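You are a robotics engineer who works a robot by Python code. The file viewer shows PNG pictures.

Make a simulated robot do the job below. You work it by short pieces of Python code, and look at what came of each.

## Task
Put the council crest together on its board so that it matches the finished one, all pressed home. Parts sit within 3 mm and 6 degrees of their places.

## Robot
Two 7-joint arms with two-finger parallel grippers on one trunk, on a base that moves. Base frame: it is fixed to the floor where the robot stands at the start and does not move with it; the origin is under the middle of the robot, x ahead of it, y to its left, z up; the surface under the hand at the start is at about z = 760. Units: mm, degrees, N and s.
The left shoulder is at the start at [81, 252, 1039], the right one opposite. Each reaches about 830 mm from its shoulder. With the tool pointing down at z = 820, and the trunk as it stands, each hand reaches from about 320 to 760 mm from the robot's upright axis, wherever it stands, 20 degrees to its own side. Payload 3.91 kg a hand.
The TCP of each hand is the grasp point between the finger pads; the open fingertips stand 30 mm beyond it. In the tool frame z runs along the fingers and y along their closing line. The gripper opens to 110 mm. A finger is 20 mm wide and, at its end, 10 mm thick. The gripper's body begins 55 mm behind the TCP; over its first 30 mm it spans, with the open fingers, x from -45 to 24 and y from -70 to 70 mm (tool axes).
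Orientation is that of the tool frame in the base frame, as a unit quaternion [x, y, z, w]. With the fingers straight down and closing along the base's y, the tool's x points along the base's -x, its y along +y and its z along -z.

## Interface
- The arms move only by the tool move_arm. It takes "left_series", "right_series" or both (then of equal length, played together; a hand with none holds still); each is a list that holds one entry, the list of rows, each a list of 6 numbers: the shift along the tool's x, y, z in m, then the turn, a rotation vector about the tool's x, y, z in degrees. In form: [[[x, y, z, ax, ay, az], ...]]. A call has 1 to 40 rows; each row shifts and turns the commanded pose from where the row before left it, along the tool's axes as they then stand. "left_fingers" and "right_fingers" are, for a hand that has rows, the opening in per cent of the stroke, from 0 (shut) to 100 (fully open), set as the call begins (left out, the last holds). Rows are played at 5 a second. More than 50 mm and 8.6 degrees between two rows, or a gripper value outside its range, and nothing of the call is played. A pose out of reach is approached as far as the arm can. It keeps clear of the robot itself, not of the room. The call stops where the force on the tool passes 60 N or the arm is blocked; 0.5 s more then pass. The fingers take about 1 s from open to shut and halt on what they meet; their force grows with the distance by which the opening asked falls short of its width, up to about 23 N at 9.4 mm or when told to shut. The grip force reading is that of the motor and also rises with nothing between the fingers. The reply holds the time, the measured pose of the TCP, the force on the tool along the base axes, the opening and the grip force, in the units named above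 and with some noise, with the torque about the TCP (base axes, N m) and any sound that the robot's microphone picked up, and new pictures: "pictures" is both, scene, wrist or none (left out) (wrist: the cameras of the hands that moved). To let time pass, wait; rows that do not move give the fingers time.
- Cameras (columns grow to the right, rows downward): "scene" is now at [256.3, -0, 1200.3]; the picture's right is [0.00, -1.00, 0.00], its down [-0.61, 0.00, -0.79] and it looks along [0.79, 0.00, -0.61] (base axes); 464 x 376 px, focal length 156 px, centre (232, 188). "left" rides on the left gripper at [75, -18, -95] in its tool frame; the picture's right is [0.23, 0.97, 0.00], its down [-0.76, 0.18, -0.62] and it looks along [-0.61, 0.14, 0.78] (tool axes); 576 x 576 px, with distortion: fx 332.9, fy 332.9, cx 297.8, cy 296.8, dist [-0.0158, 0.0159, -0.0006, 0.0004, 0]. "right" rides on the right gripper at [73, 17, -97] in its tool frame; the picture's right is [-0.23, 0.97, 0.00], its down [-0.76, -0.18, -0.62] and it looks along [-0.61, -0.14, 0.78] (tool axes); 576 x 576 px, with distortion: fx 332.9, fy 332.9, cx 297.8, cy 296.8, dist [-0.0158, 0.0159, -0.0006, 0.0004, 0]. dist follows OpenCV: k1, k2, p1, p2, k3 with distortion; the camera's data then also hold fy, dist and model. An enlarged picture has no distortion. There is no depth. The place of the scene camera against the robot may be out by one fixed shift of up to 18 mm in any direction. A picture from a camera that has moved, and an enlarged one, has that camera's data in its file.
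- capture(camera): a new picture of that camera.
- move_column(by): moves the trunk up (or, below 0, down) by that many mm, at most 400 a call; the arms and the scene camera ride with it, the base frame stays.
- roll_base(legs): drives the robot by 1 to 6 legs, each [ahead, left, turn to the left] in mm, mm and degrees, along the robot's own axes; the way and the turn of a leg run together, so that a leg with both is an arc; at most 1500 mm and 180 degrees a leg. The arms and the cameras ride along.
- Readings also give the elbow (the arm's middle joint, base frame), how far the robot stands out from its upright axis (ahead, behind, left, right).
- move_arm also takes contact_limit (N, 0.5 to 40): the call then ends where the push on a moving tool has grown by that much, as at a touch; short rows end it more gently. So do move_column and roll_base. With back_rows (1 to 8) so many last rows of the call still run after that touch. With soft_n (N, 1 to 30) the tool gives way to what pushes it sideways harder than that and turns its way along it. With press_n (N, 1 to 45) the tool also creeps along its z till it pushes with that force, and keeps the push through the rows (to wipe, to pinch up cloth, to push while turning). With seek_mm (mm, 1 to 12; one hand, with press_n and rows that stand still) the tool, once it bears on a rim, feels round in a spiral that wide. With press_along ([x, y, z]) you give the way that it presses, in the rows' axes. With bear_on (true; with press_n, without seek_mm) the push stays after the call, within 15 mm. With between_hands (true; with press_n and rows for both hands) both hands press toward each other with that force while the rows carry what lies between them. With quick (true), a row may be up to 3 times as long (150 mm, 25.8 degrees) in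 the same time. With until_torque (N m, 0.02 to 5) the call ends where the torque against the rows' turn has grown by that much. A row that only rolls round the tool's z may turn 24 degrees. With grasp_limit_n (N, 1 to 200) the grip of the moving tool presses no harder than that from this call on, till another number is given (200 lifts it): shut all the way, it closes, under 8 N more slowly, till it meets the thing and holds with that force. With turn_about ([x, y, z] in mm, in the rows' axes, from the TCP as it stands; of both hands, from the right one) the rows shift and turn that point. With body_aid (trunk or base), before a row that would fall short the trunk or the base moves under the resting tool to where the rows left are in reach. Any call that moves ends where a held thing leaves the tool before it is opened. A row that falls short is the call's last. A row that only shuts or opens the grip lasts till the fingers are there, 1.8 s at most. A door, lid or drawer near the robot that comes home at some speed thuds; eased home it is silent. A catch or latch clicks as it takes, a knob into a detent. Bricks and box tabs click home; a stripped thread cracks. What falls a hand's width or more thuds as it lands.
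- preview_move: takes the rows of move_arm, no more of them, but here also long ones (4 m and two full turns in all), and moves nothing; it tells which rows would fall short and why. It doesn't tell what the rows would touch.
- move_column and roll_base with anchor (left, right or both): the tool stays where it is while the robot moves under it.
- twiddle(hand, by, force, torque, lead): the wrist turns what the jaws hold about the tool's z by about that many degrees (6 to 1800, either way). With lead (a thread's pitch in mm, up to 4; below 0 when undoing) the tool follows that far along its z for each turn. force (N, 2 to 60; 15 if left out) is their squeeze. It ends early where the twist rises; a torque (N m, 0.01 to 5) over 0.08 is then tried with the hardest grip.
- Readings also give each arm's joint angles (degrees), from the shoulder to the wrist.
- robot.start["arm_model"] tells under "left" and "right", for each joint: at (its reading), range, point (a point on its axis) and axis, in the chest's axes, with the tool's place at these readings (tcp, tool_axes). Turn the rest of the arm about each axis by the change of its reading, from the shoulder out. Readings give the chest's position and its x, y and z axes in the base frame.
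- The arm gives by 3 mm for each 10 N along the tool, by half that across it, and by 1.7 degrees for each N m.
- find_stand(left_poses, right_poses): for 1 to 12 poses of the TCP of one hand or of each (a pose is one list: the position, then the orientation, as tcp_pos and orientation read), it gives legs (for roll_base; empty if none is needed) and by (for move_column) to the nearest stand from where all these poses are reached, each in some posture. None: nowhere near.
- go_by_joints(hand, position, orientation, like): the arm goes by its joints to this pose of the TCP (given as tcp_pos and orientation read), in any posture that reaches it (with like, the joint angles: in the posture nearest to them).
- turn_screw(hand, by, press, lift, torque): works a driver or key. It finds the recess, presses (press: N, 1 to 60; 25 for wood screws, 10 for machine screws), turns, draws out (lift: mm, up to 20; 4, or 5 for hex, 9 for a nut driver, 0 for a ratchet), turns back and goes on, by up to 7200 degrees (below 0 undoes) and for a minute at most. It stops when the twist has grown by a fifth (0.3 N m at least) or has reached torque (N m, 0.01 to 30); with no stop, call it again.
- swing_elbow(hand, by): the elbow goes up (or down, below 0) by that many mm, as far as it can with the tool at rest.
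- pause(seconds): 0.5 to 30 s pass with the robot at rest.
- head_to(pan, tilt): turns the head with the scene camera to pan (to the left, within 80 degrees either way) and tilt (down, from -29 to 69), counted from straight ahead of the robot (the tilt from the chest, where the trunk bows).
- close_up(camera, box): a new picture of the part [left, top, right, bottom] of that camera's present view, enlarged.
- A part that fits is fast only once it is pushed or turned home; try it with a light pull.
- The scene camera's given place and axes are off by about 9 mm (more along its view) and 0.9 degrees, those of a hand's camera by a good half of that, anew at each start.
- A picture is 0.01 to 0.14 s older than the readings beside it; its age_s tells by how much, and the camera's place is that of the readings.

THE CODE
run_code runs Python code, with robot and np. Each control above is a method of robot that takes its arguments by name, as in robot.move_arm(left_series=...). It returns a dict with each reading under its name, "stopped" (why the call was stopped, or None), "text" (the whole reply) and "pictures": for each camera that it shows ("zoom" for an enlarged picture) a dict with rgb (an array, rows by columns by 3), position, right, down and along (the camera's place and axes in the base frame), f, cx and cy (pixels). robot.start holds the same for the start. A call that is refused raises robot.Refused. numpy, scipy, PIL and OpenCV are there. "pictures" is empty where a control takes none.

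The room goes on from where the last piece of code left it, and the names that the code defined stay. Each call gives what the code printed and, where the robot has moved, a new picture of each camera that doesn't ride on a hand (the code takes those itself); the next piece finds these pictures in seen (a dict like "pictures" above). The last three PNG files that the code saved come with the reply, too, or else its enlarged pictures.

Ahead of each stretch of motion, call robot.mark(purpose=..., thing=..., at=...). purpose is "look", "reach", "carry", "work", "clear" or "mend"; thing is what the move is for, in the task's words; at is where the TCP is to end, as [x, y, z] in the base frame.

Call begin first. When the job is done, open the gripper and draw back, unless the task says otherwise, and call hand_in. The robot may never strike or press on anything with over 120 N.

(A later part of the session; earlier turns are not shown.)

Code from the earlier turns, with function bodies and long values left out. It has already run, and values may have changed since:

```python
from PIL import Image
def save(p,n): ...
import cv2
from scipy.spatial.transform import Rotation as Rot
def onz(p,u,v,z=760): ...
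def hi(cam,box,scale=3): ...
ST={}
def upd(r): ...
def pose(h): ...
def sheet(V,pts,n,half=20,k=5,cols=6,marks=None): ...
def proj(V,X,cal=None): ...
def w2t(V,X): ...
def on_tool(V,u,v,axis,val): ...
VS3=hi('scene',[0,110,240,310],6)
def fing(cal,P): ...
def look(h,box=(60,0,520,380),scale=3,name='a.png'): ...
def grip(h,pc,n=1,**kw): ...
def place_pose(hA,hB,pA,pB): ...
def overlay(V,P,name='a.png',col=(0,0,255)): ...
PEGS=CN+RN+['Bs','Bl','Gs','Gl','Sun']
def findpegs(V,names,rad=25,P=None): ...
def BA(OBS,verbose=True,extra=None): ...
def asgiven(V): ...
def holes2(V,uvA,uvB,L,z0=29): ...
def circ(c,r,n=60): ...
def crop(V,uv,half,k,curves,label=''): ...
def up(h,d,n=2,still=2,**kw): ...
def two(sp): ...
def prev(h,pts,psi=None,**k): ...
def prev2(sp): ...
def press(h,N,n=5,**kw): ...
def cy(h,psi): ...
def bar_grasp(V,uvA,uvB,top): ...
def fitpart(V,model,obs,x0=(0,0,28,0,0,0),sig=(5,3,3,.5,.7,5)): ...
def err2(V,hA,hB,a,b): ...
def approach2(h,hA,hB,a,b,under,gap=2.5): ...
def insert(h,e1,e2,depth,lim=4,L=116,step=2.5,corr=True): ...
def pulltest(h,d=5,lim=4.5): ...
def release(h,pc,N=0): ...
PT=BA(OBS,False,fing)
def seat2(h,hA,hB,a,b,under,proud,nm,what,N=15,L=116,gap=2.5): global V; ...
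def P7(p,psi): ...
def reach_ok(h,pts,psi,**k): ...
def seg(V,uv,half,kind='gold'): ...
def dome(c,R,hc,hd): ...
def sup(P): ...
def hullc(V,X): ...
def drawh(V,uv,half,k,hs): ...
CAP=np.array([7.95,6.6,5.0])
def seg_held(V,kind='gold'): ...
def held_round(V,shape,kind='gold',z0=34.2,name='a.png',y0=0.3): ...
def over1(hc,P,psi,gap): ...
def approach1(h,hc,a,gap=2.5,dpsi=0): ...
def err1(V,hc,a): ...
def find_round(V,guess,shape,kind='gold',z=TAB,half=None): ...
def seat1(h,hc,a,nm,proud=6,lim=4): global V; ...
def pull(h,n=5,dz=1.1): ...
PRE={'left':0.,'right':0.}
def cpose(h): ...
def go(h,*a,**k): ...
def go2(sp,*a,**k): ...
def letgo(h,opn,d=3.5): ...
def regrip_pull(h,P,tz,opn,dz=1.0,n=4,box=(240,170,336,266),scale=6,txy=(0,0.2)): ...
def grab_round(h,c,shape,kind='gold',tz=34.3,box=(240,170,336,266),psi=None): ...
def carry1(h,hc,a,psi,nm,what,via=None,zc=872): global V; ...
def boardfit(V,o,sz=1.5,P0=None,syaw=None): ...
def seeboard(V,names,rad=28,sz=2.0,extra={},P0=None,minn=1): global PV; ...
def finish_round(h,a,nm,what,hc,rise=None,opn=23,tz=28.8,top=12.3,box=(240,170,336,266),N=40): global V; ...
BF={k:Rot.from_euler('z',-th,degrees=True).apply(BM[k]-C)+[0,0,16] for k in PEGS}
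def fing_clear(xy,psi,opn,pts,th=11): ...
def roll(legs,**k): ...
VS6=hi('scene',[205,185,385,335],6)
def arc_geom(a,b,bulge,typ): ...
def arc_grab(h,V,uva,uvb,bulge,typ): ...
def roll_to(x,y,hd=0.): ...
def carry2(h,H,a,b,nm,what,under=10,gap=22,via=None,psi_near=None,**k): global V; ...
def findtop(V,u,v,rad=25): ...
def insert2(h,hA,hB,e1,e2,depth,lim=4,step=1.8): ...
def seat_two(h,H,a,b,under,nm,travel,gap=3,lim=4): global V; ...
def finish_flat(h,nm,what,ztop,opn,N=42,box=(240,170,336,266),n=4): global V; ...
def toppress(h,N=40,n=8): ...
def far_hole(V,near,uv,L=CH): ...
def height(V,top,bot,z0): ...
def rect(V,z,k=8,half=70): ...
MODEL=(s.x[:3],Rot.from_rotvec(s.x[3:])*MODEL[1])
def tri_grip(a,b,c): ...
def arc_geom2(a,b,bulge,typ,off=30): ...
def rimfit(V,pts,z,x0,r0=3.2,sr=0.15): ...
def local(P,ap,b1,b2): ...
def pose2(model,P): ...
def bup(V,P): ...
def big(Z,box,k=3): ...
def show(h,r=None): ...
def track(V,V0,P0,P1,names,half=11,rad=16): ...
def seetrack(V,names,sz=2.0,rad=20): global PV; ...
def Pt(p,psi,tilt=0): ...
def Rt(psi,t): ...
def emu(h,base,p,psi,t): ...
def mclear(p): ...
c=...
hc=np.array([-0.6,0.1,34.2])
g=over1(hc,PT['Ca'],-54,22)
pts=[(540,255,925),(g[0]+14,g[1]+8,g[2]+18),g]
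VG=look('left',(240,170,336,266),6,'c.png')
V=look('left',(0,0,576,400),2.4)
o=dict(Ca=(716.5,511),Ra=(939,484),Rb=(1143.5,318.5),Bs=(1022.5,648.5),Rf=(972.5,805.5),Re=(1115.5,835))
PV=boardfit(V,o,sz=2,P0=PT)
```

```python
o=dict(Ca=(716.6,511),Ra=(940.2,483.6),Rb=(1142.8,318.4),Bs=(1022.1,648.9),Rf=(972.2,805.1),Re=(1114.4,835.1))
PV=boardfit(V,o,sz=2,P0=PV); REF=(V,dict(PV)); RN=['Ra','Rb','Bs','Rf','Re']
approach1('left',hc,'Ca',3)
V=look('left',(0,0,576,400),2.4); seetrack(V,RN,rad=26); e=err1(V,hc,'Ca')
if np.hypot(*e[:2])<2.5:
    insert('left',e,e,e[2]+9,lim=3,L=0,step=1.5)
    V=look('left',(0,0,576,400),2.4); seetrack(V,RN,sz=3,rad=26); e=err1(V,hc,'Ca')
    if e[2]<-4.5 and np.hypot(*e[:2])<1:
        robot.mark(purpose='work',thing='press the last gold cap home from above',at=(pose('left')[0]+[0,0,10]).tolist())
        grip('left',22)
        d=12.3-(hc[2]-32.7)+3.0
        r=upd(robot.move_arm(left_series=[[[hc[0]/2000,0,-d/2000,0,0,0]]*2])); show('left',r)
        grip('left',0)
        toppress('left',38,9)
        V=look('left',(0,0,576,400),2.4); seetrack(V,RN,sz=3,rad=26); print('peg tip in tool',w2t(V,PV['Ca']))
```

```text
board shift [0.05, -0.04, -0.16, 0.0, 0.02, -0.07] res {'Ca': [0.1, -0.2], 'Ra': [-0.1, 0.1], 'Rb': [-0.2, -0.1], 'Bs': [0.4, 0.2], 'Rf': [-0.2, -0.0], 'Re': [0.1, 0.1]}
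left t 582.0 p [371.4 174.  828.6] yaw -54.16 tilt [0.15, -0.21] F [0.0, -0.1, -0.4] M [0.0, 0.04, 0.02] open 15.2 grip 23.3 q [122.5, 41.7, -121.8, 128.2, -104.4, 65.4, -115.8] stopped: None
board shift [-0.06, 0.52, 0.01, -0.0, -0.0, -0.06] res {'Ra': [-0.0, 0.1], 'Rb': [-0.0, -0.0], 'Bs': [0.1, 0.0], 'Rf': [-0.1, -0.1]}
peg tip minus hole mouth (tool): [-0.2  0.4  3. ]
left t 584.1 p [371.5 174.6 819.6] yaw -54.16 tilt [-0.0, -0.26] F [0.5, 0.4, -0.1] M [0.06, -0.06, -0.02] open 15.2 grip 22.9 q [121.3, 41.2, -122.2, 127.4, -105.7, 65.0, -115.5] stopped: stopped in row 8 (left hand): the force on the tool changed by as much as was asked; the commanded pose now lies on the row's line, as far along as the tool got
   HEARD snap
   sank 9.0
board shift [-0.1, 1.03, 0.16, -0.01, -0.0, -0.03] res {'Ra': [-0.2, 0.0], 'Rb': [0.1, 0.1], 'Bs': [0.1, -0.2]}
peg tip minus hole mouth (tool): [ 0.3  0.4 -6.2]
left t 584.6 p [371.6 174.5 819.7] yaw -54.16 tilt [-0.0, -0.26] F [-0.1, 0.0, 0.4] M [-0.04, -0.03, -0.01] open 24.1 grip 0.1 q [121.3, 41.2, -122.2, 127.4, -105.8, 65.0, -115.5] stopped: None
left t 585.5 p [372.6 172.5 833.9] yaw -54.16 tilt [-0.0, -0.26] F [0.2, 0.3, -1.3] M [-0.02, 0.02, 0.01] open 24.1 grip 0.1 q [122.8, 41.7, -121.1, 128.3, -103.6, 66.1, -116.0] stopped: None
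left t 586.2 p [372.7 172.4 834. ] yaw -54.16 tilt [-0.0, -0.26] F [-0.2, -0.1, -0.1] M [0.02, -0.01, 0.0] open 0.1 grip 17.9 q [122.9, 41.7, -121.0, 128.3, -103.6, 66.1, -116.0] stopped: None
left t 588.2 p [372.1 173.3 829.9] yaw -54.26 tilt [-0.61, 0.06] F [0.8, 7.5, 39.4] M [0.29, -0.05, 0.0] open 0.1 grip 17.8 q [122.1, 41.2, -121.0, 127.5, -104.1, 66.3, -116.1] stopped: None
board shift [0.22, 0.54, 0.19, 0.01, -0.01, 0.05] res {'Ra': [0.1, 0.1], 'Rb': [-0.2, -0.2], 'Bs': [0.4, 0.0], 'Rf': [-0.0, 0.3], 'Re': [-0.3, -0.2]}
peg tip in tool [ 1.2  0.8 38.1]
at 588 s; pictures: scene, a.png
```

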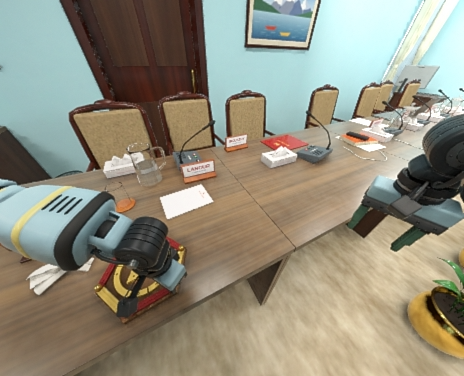

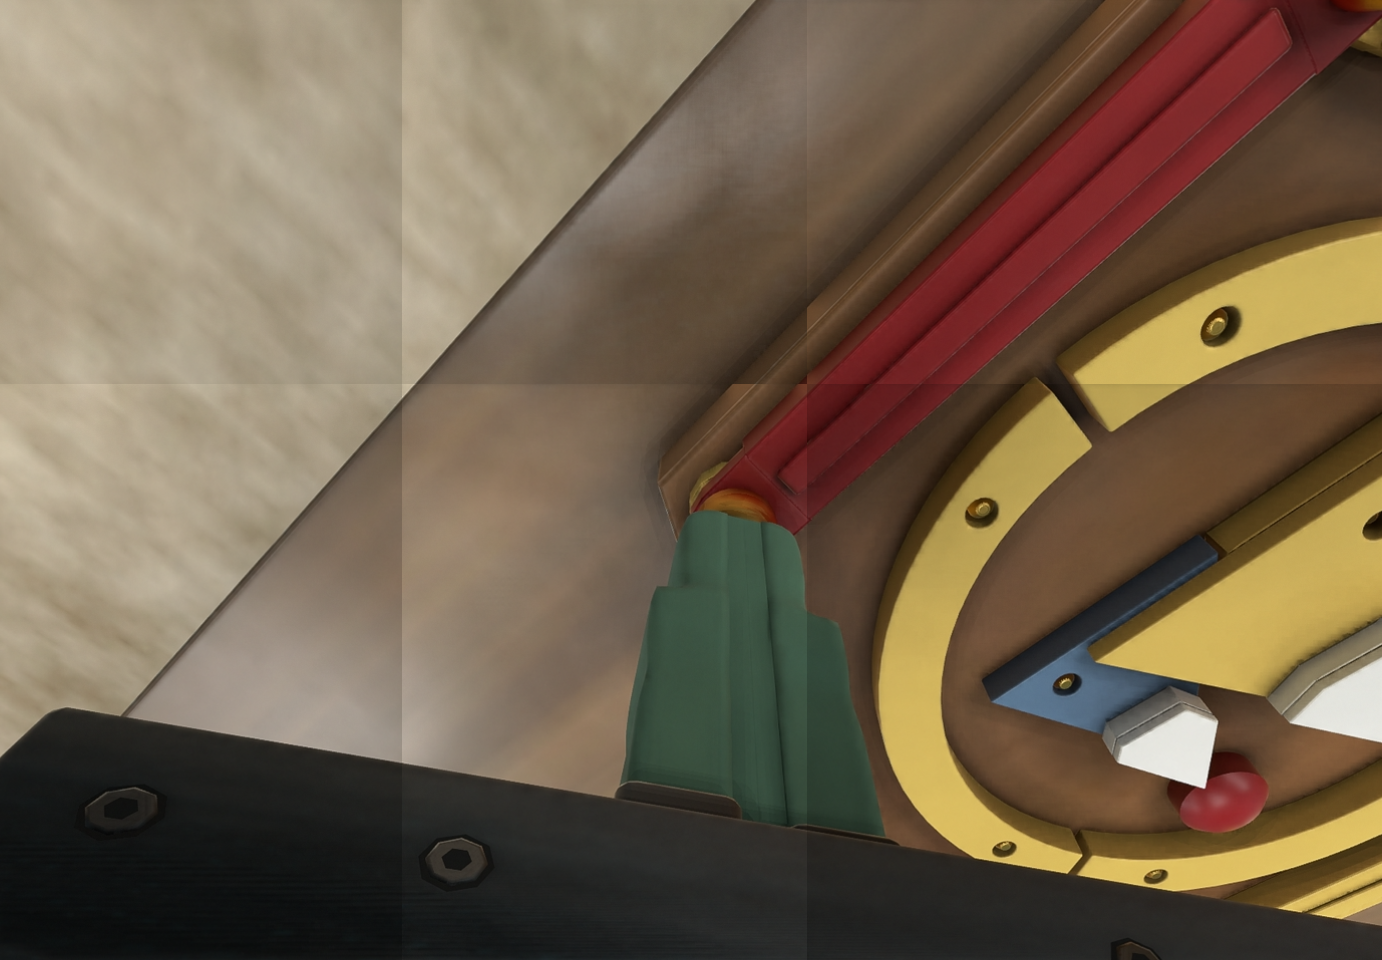

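```python
robot.mark(purpose='work',thing='light pull on the last gold cap',at=(pose('left')[0]-[0,0,9]).tolist())
p=pose('left')[0]
PRE['left']=39.4/2.7+1.5
go('left',[p+[0,0,5]],step=10)
grip('left',22)
V=look('left',(0,0,576,400),2.4); seetrack(V,RN,sz=3,rad=26); e=w2t(V,PV['Ca'])-[-0.3,0.2,28.6]; print(e)
r=upd(robot.move_arm(left_series=[[(e/2000).tolist()+[0,0,0]]*2+[[0.]*6]])); show('left',r)
grip('left',0)
V=look('left',(0,0,576,400),2.4); seetrack(V,RN,sz=3,rad=26); print(w2t(V,PV['Ca']))
ZC4=look('left',(250,175,346,271),6,None)
r=up('left',0.9,2,4)
V=look('left',(0,0,576,400),2.4); seetrack(V,RN,sz=3,rad=26); print(w2t(V,PV['Ca']))
ZC5=look('left',(250,175,346,271),6,None); Image.fromarray(np.hstack([ZC4['rgb'],ZC5['rgb']])).save('b.png')
```

```text
left t 589.5 p [371.7 173.7 837.3] yaw -54.10 tilt [0.05, 0.1] F [-0.9, -0.4, 0.6] M [0.0, -0.01, 0.01] open 0.1 grip 18.1 q [122.7, 41.9, -120.2, 128.3, -102.9, 66.9, -116.4] stopped: None
left t 590.3 p [371.7 172.4 835.9] yaw -54.10 tilt [0.05, 0.1] F [-0.2, 1.0, -0.3] M [-0.01, 0.04, 0.01] open 24.0 grip 0.1 q [122.6, 41.9, -120.2, 128.2, -103.1, 66.8, -116.4] stopped: None
board shift [-0.52, -0.77, -0.67, 0.01, 0.01, 0.05] res {'Ra': [0.1, -0.1], 'Rb': [-0.2, 0.1], 'Bs': [0.3, -0.1], 'Rf': [-0.4, 0.3], 'Re': [0.1, -0.1]}
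[ 1.6  1.  16.2]
left t 591.1 p [371.5 173.8 820. ] yaw -54.10 tilt [0.05, 0.1] F [1.3, -0.2, 0.5] M [0.01, 0.0, 0.01] open 24.0 grip 0.0 q [120.4, 41.4, -121.1, 127.3, -105.6, 65.8, -115.9] stopped: None
left t 591.7 p [371.8 173.7 820.3] yaw -54.10 tilt [-0.05, 0.15] F [1.8, 0.7, -0.1] M [0.06, -0.05, 0.05] open 14.9 grip 23.0 q [120.4, 41.4, -121.1, 127.3, -105.6, 65.9, -115.8] stopped: None
board shift [0.05, -0.5, 0.83, 0.0, 0.0, -0.05] res {'Ra': [0.1, -0.1], 'Rb': [-0.1, 0.0], 'Bs': [0.0, 0.1]}
[-0.1  0.  28.3]
left t 593.0 p [371.8 173.7 820.3] yaw -54.10 tilt [0.05, 0.1] F [-0.6, -0.2, -1.9] M [-0.03, 0.0, -0.02] open 14.9 grip 23.4 q [120.4, 41.5, -121.0, 127.3, -105.6, 65.9, -115.9] stopped: None
   mean F [-0.13, -0.17, -2.2]
board shift [-0.01, -0.08, -0.09, -0.0, -0.0, 0.07] res {'Ra': [-0.0, 0.0], 'Rb': [0.0, -0.0], 'Bs': [-0.0, -0.0]}
[-0.2  0.  28.4]
at 593 s; pictures: scene, a.png, b.png
```

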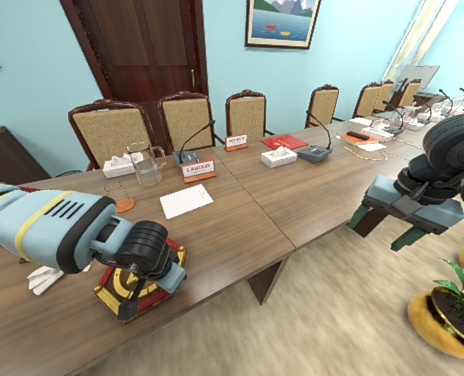

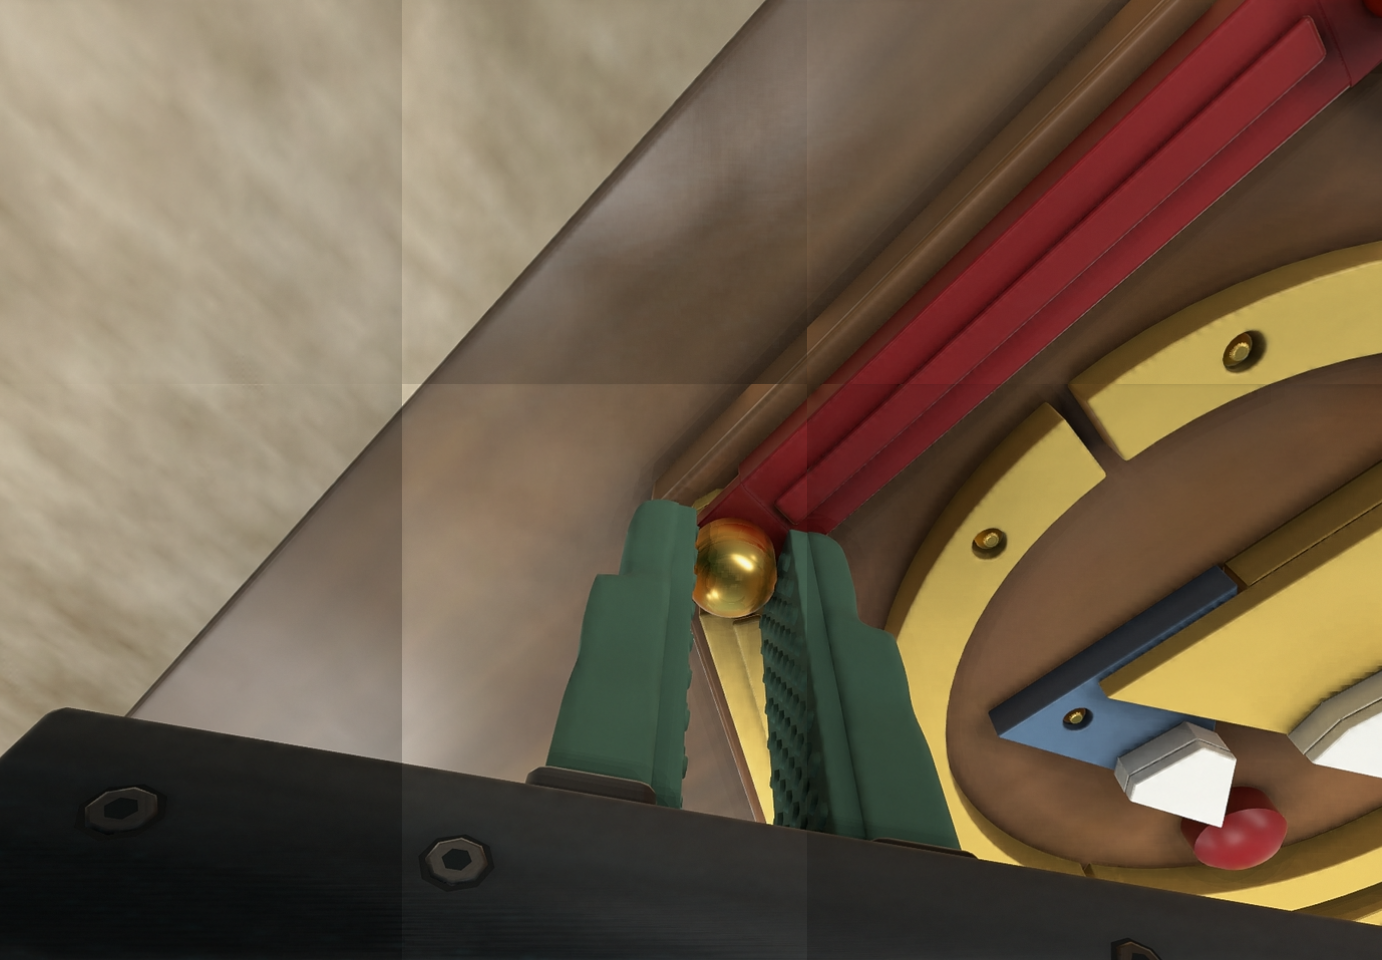

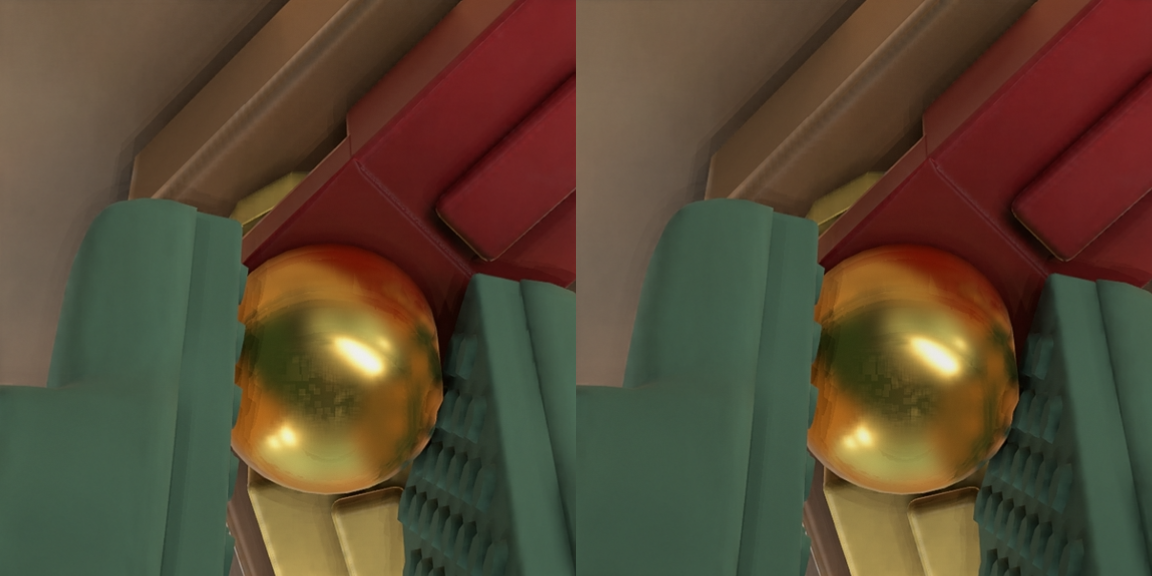

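```python
robot.mark(purpose='clear',thing='last gold cap',at=[360,330,985])
letgo('left',30,0.9)
p=pose('left')[0]
pts=[(p[0],p[1],866),(p[0]-4,p[1]+50,930),(360,330,985)]
if reach_ok('left',pts,-54): go('left',pts,-54,still=2)
VEnd=look('left',(0,0,576,400),2.4,'a.png')
VSe=hi('scene',(0,130,200,340),5); save(VSe,'b.png')
print(ST['heard'],ST['left_opening'],ST['right_opening'])
```

```text
left t 594.0 p [372.1 174.  820.4] yaw -54.10 tilt [0.15, 0.05] F [0.2, 0.3, -0.7] M [0.02, 0.0, 0.01] open 33.1 grip 0.0 q [120.4, 41.7, -121.1, 127.3, -105.6, 65.8, -116.1] stopped: None
left hand would fall short: row 7, 8, 9 (row 7: joint 4 at its end (1 is at the shoulder); short by 35.0 mm and 0.0 degrees; the last pose is in reach with the trunk moved by 100.0 mm; with body_aid the robot looks for a place from which the rows are in reach)
snap 33.1 70.2
at 594 s; pictures: scene, a.png, b.png
```

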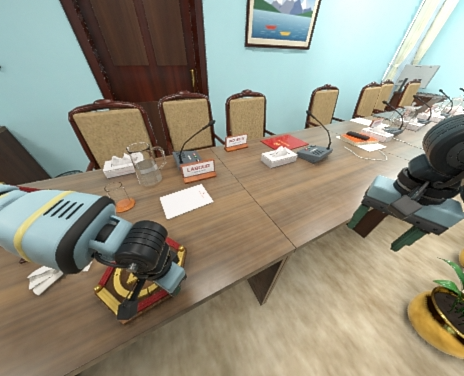

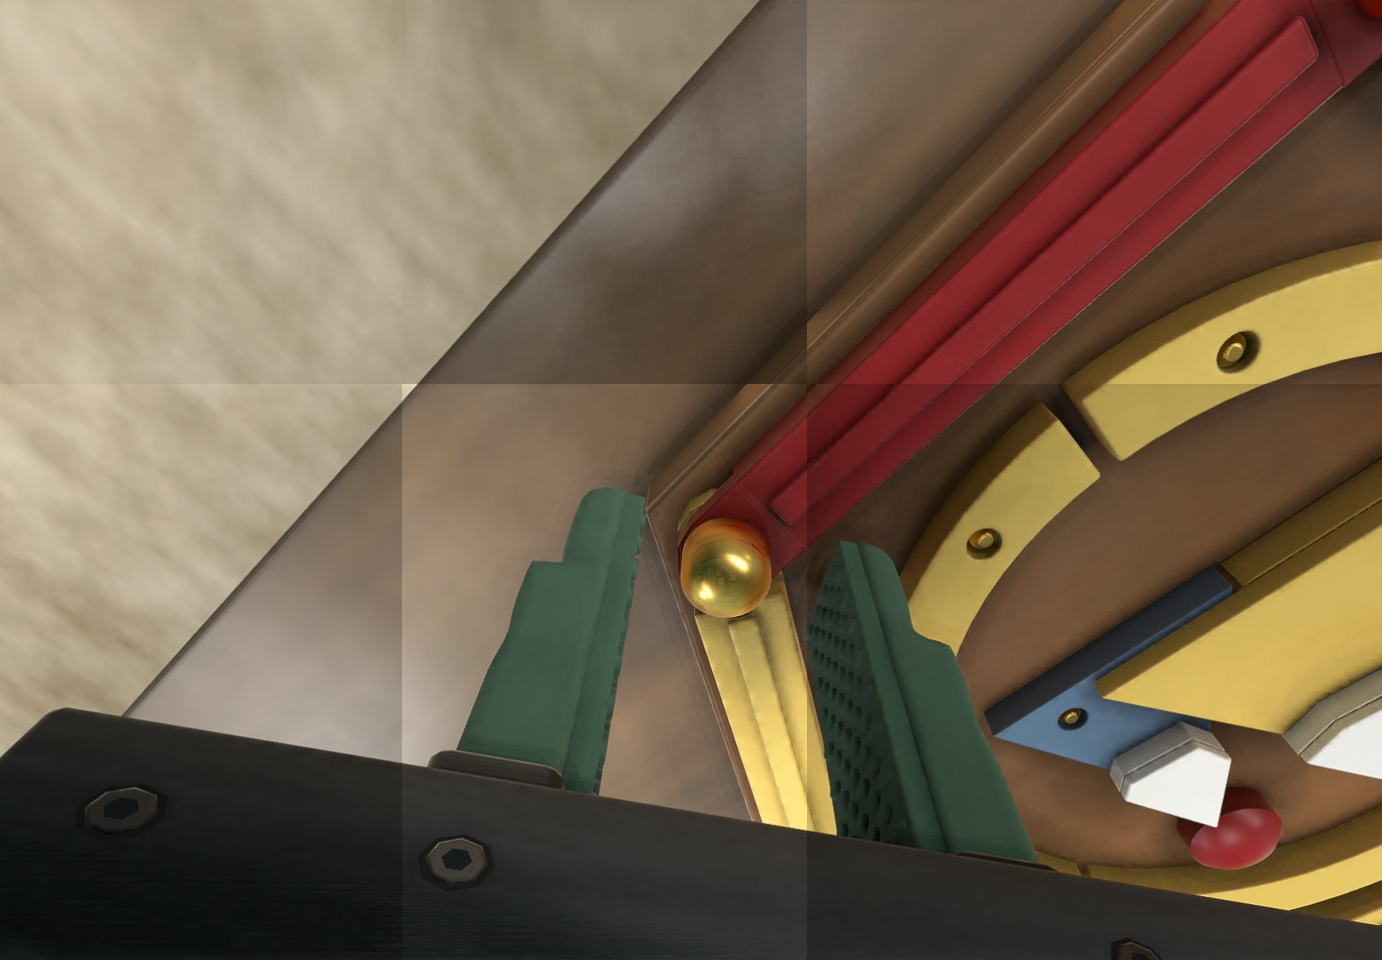

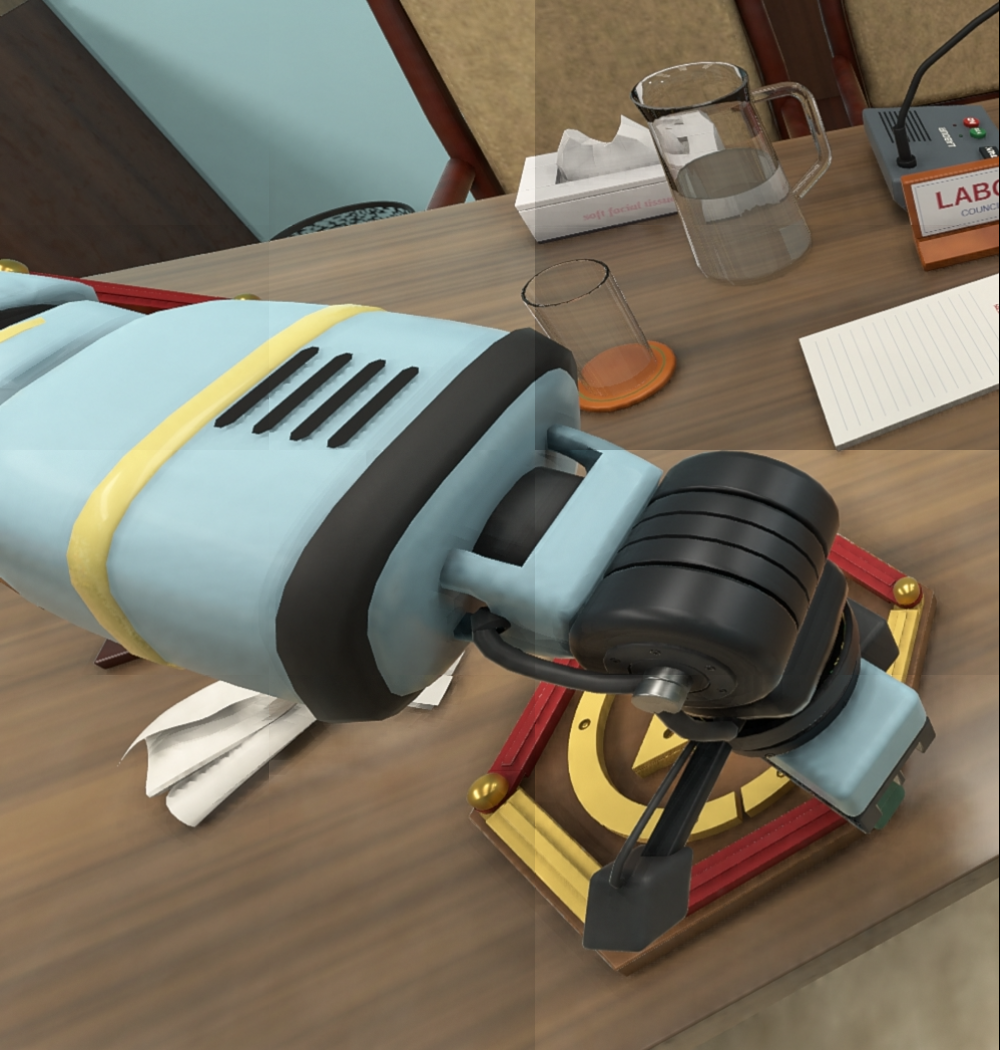

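```python
p=pose('left')[0]
for end in ((440,300,1000),(460,300,1000),(480,310,990)):
    pts=[(p[0]+1,p[1]+1,864),(p[0]+30,p[1]+45,930),end]
    if reach_ok('left',pts,-20,rot_span=(0.2,1)):
        robot.mark(purpose='clear',thing='last gold cap',at=list(end))
        go('left',pts,-20,still=2,rot_span=(0.2,1)); break
print(ST['left_elbow'],mclear(ST['left_elbow']))
VEnd=look('left',(0,0,576,400),2.4,'a.png')
VSe=hi('scene',(0,130,200,340),5); save(VSe,'b.png')
print(ST['heard'],ST['left_opening'],ST['right_opening'])
```

```text
left t 596.4 p [ 439.8  298.9 1000.6] yaw -20.15 tilt [0.04, 0.23] F [0.0, 0.2, -0.7] M [0.01, -0.03, 0.05] open 33.1 grip 0.0 q [145.4, 74.1, -111.8, 132.9, -79.9, 89.3, -112.9] stopped: None
[395.6, 604.7, 1189.8] 351
snap 33.1 70.2
at 596 s; pictures: scene, a.png, b.png
```

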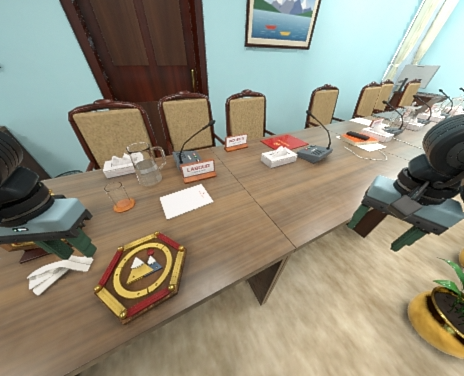

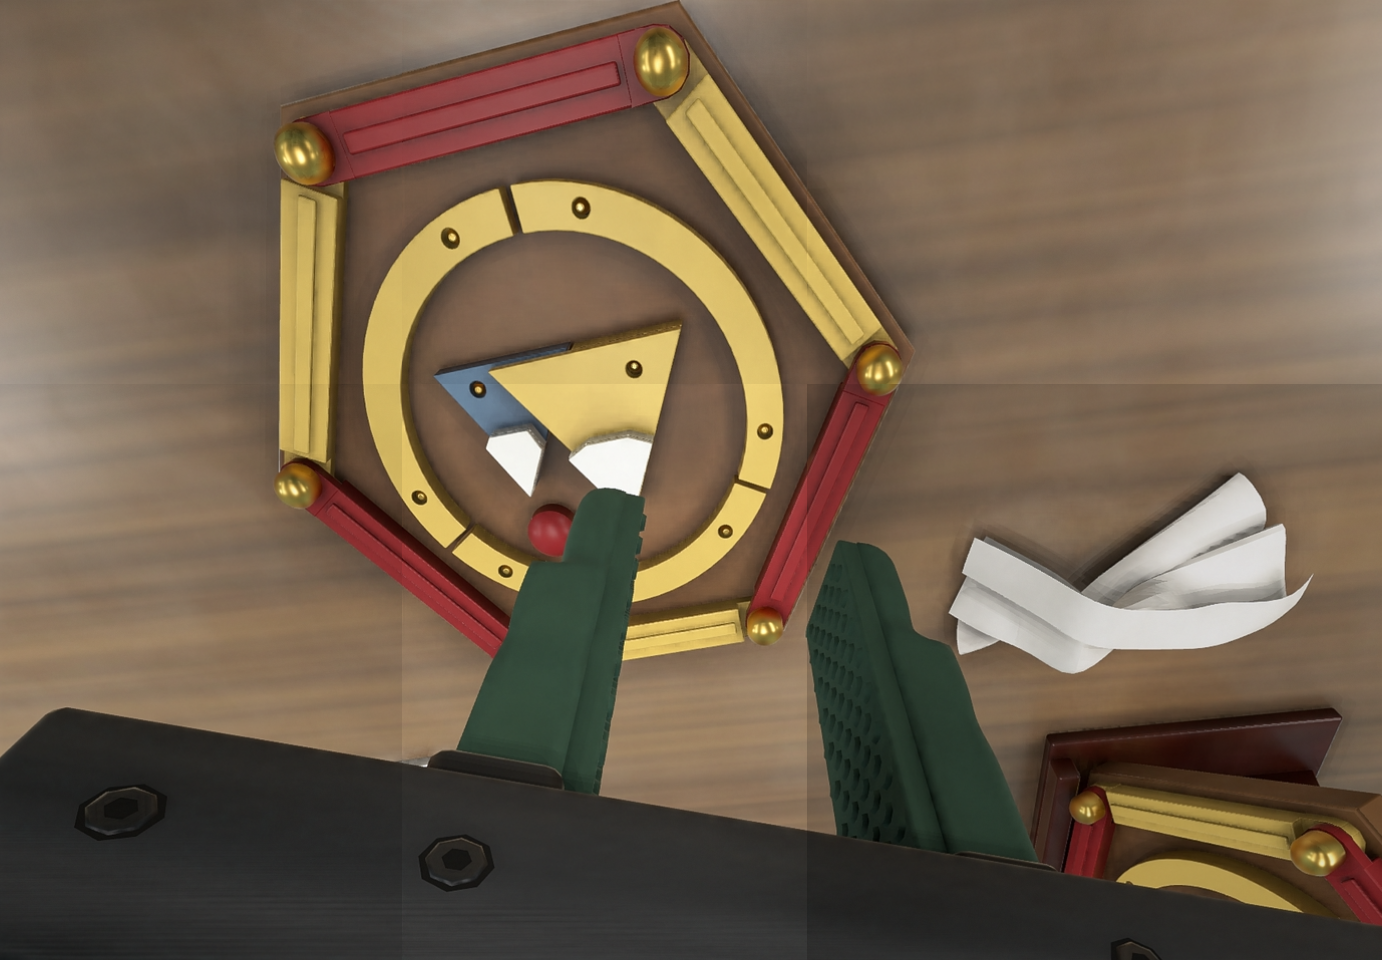

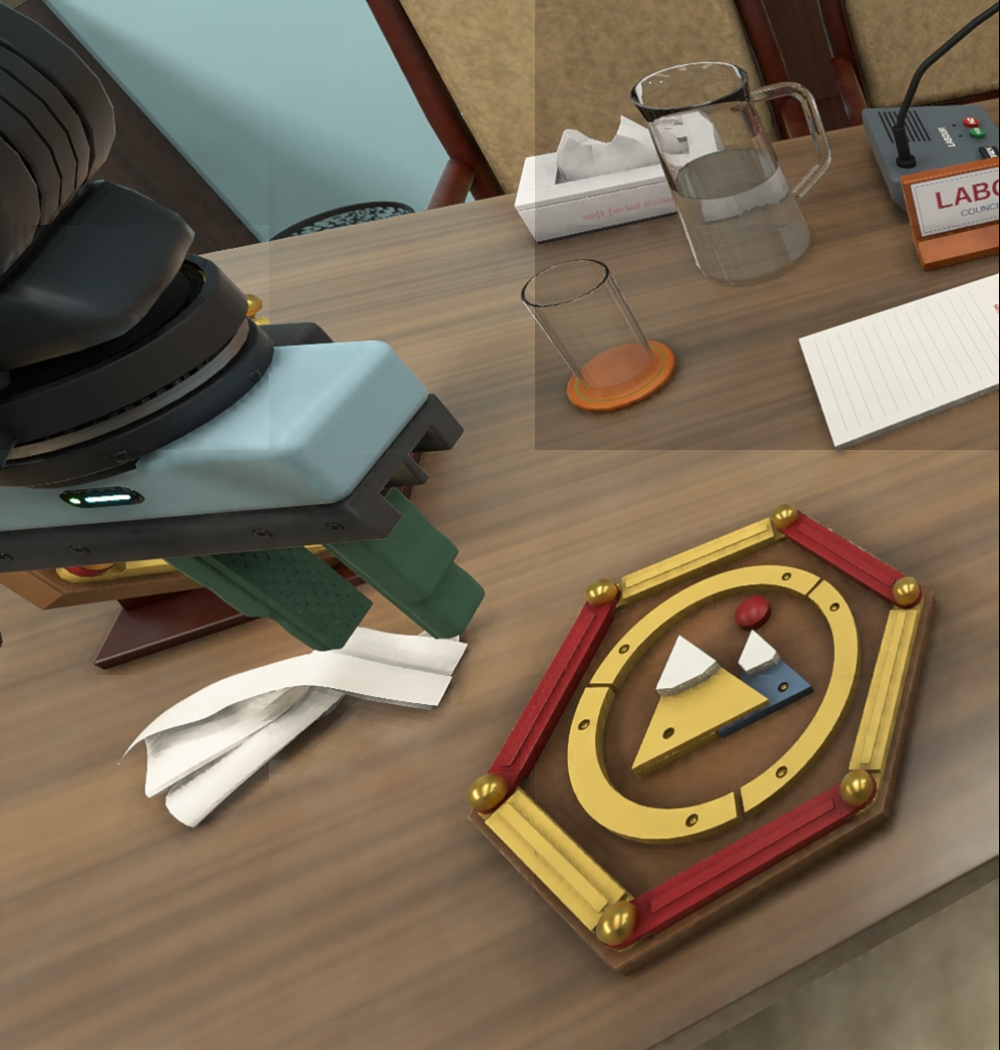

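```python
V=VEnd
o=dict(Ra=(451,236.5),Rb=(581,207.5),Rc=(765.5,430.5),Rd=(726,530),Re=(506,570),Rf=(419.5,495.5),Bs=(478,389.5),Gs=(634.5,368))
PV=boardfit(V,o,sz=3,P0=PT)
ks=list(BF); a=np.array([BF[k] for k in ks]); b=np.array([PV[k] for k in ks])
Rb_,_=Rot.align_vectors(b-b.mean(0),a-a.mean(0)); Ob=b.mean(0)-Rb_.apply(a.mean(0)); print('board centre',Ob,'yaw',Rb_.as_euler('zyx',degrees=True))
def rect2(V,O,R,z,k=2.6,half=140):
    n=int(2*half*k); uu,vv=np.meshgrid(np.arange(n),np.arange(n)); X=np.c_[(half-vv.ravel()/k),(half-uu.ravel()/k),np.full(uu.size,z)]
    q=proj(V,R.apply(X)+O).reshape(uu.shape+(2,)).astype(np.float32); return cv2.remap(V['rgb'],q[...,0],q[...,1],cv2.INTER_CUBIC)
Image.fromarray(np.hstack([rect2(VEnd,Ob,Rb_,12),rect2(VS6 if False else VS3,MODEL[0],MODEL[1],12)])).save('a.png')
def bq(V,uv,z): return Rb_.inv().apply(onz(V,*uv,Ob[2]+z)-Ob)[:2]
Zm=look('left',(170,120,300,235),6,'b.png')
print('glass',onz(VSe,621,376,757.6),'jug',onz(VSe,752,246,757.6),'tissue',onz(VSe,537,241,757.6),'stand',onz(VEnd,1342,722,757.6),onz(VSe,98,668,757.6))
```

```text
board shift [-0.29, -1.87, 0.42, -0.0, 0.05, -0.21] res {'Ra': [1.5, 0.1], 'Rb': [-0.4, -0.6], 'Rc': [-0.8, -0.2], 'Rd': [-0.2, 1.8], 'Re': [-0.4, 0.6], 'Rf': [0.7, 0.2], 'Bs': [0.1, 0.2], 'Gs': [-0.1, -2.2]}
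board centre [469.  237.4 776.9] yaw [ 3.8 -0.1 -0.1]
glass [822.  309.3 757.6] jug [981.3 184.2 757.6] tissue [1092.6  395.7  757.6] stand [685.  608.  757.6] [676.2 606.  757.6]
at 596 s; pictures: a.png, b.png
```

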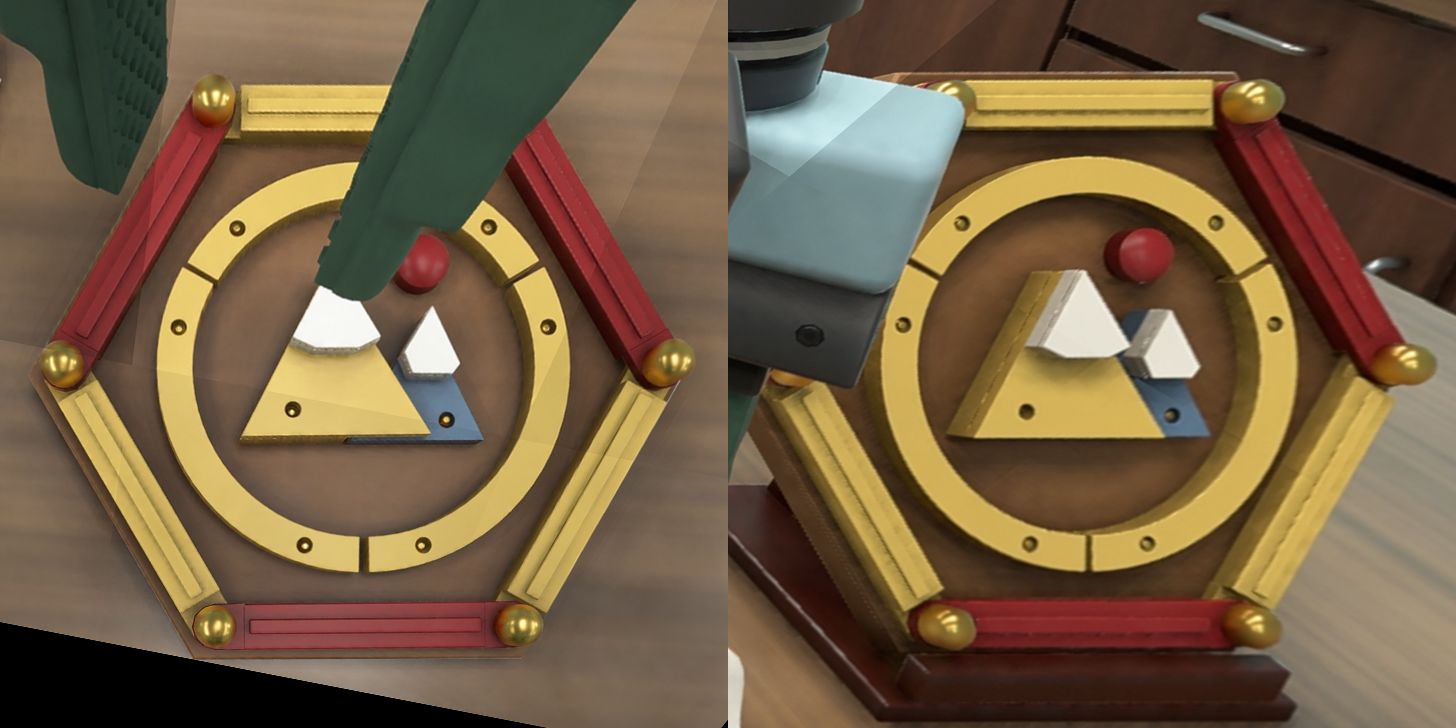

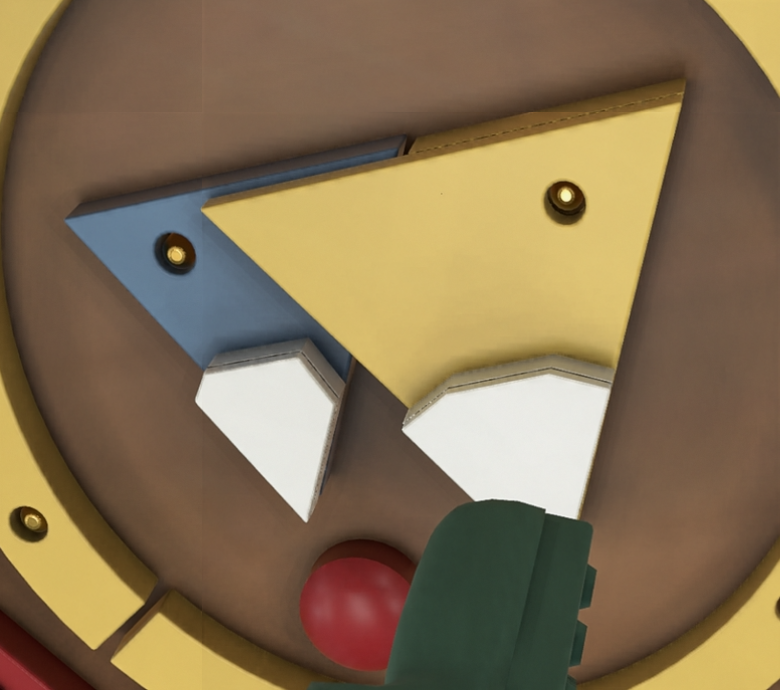

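Request:
hand_in()

```text
Handed in.
```

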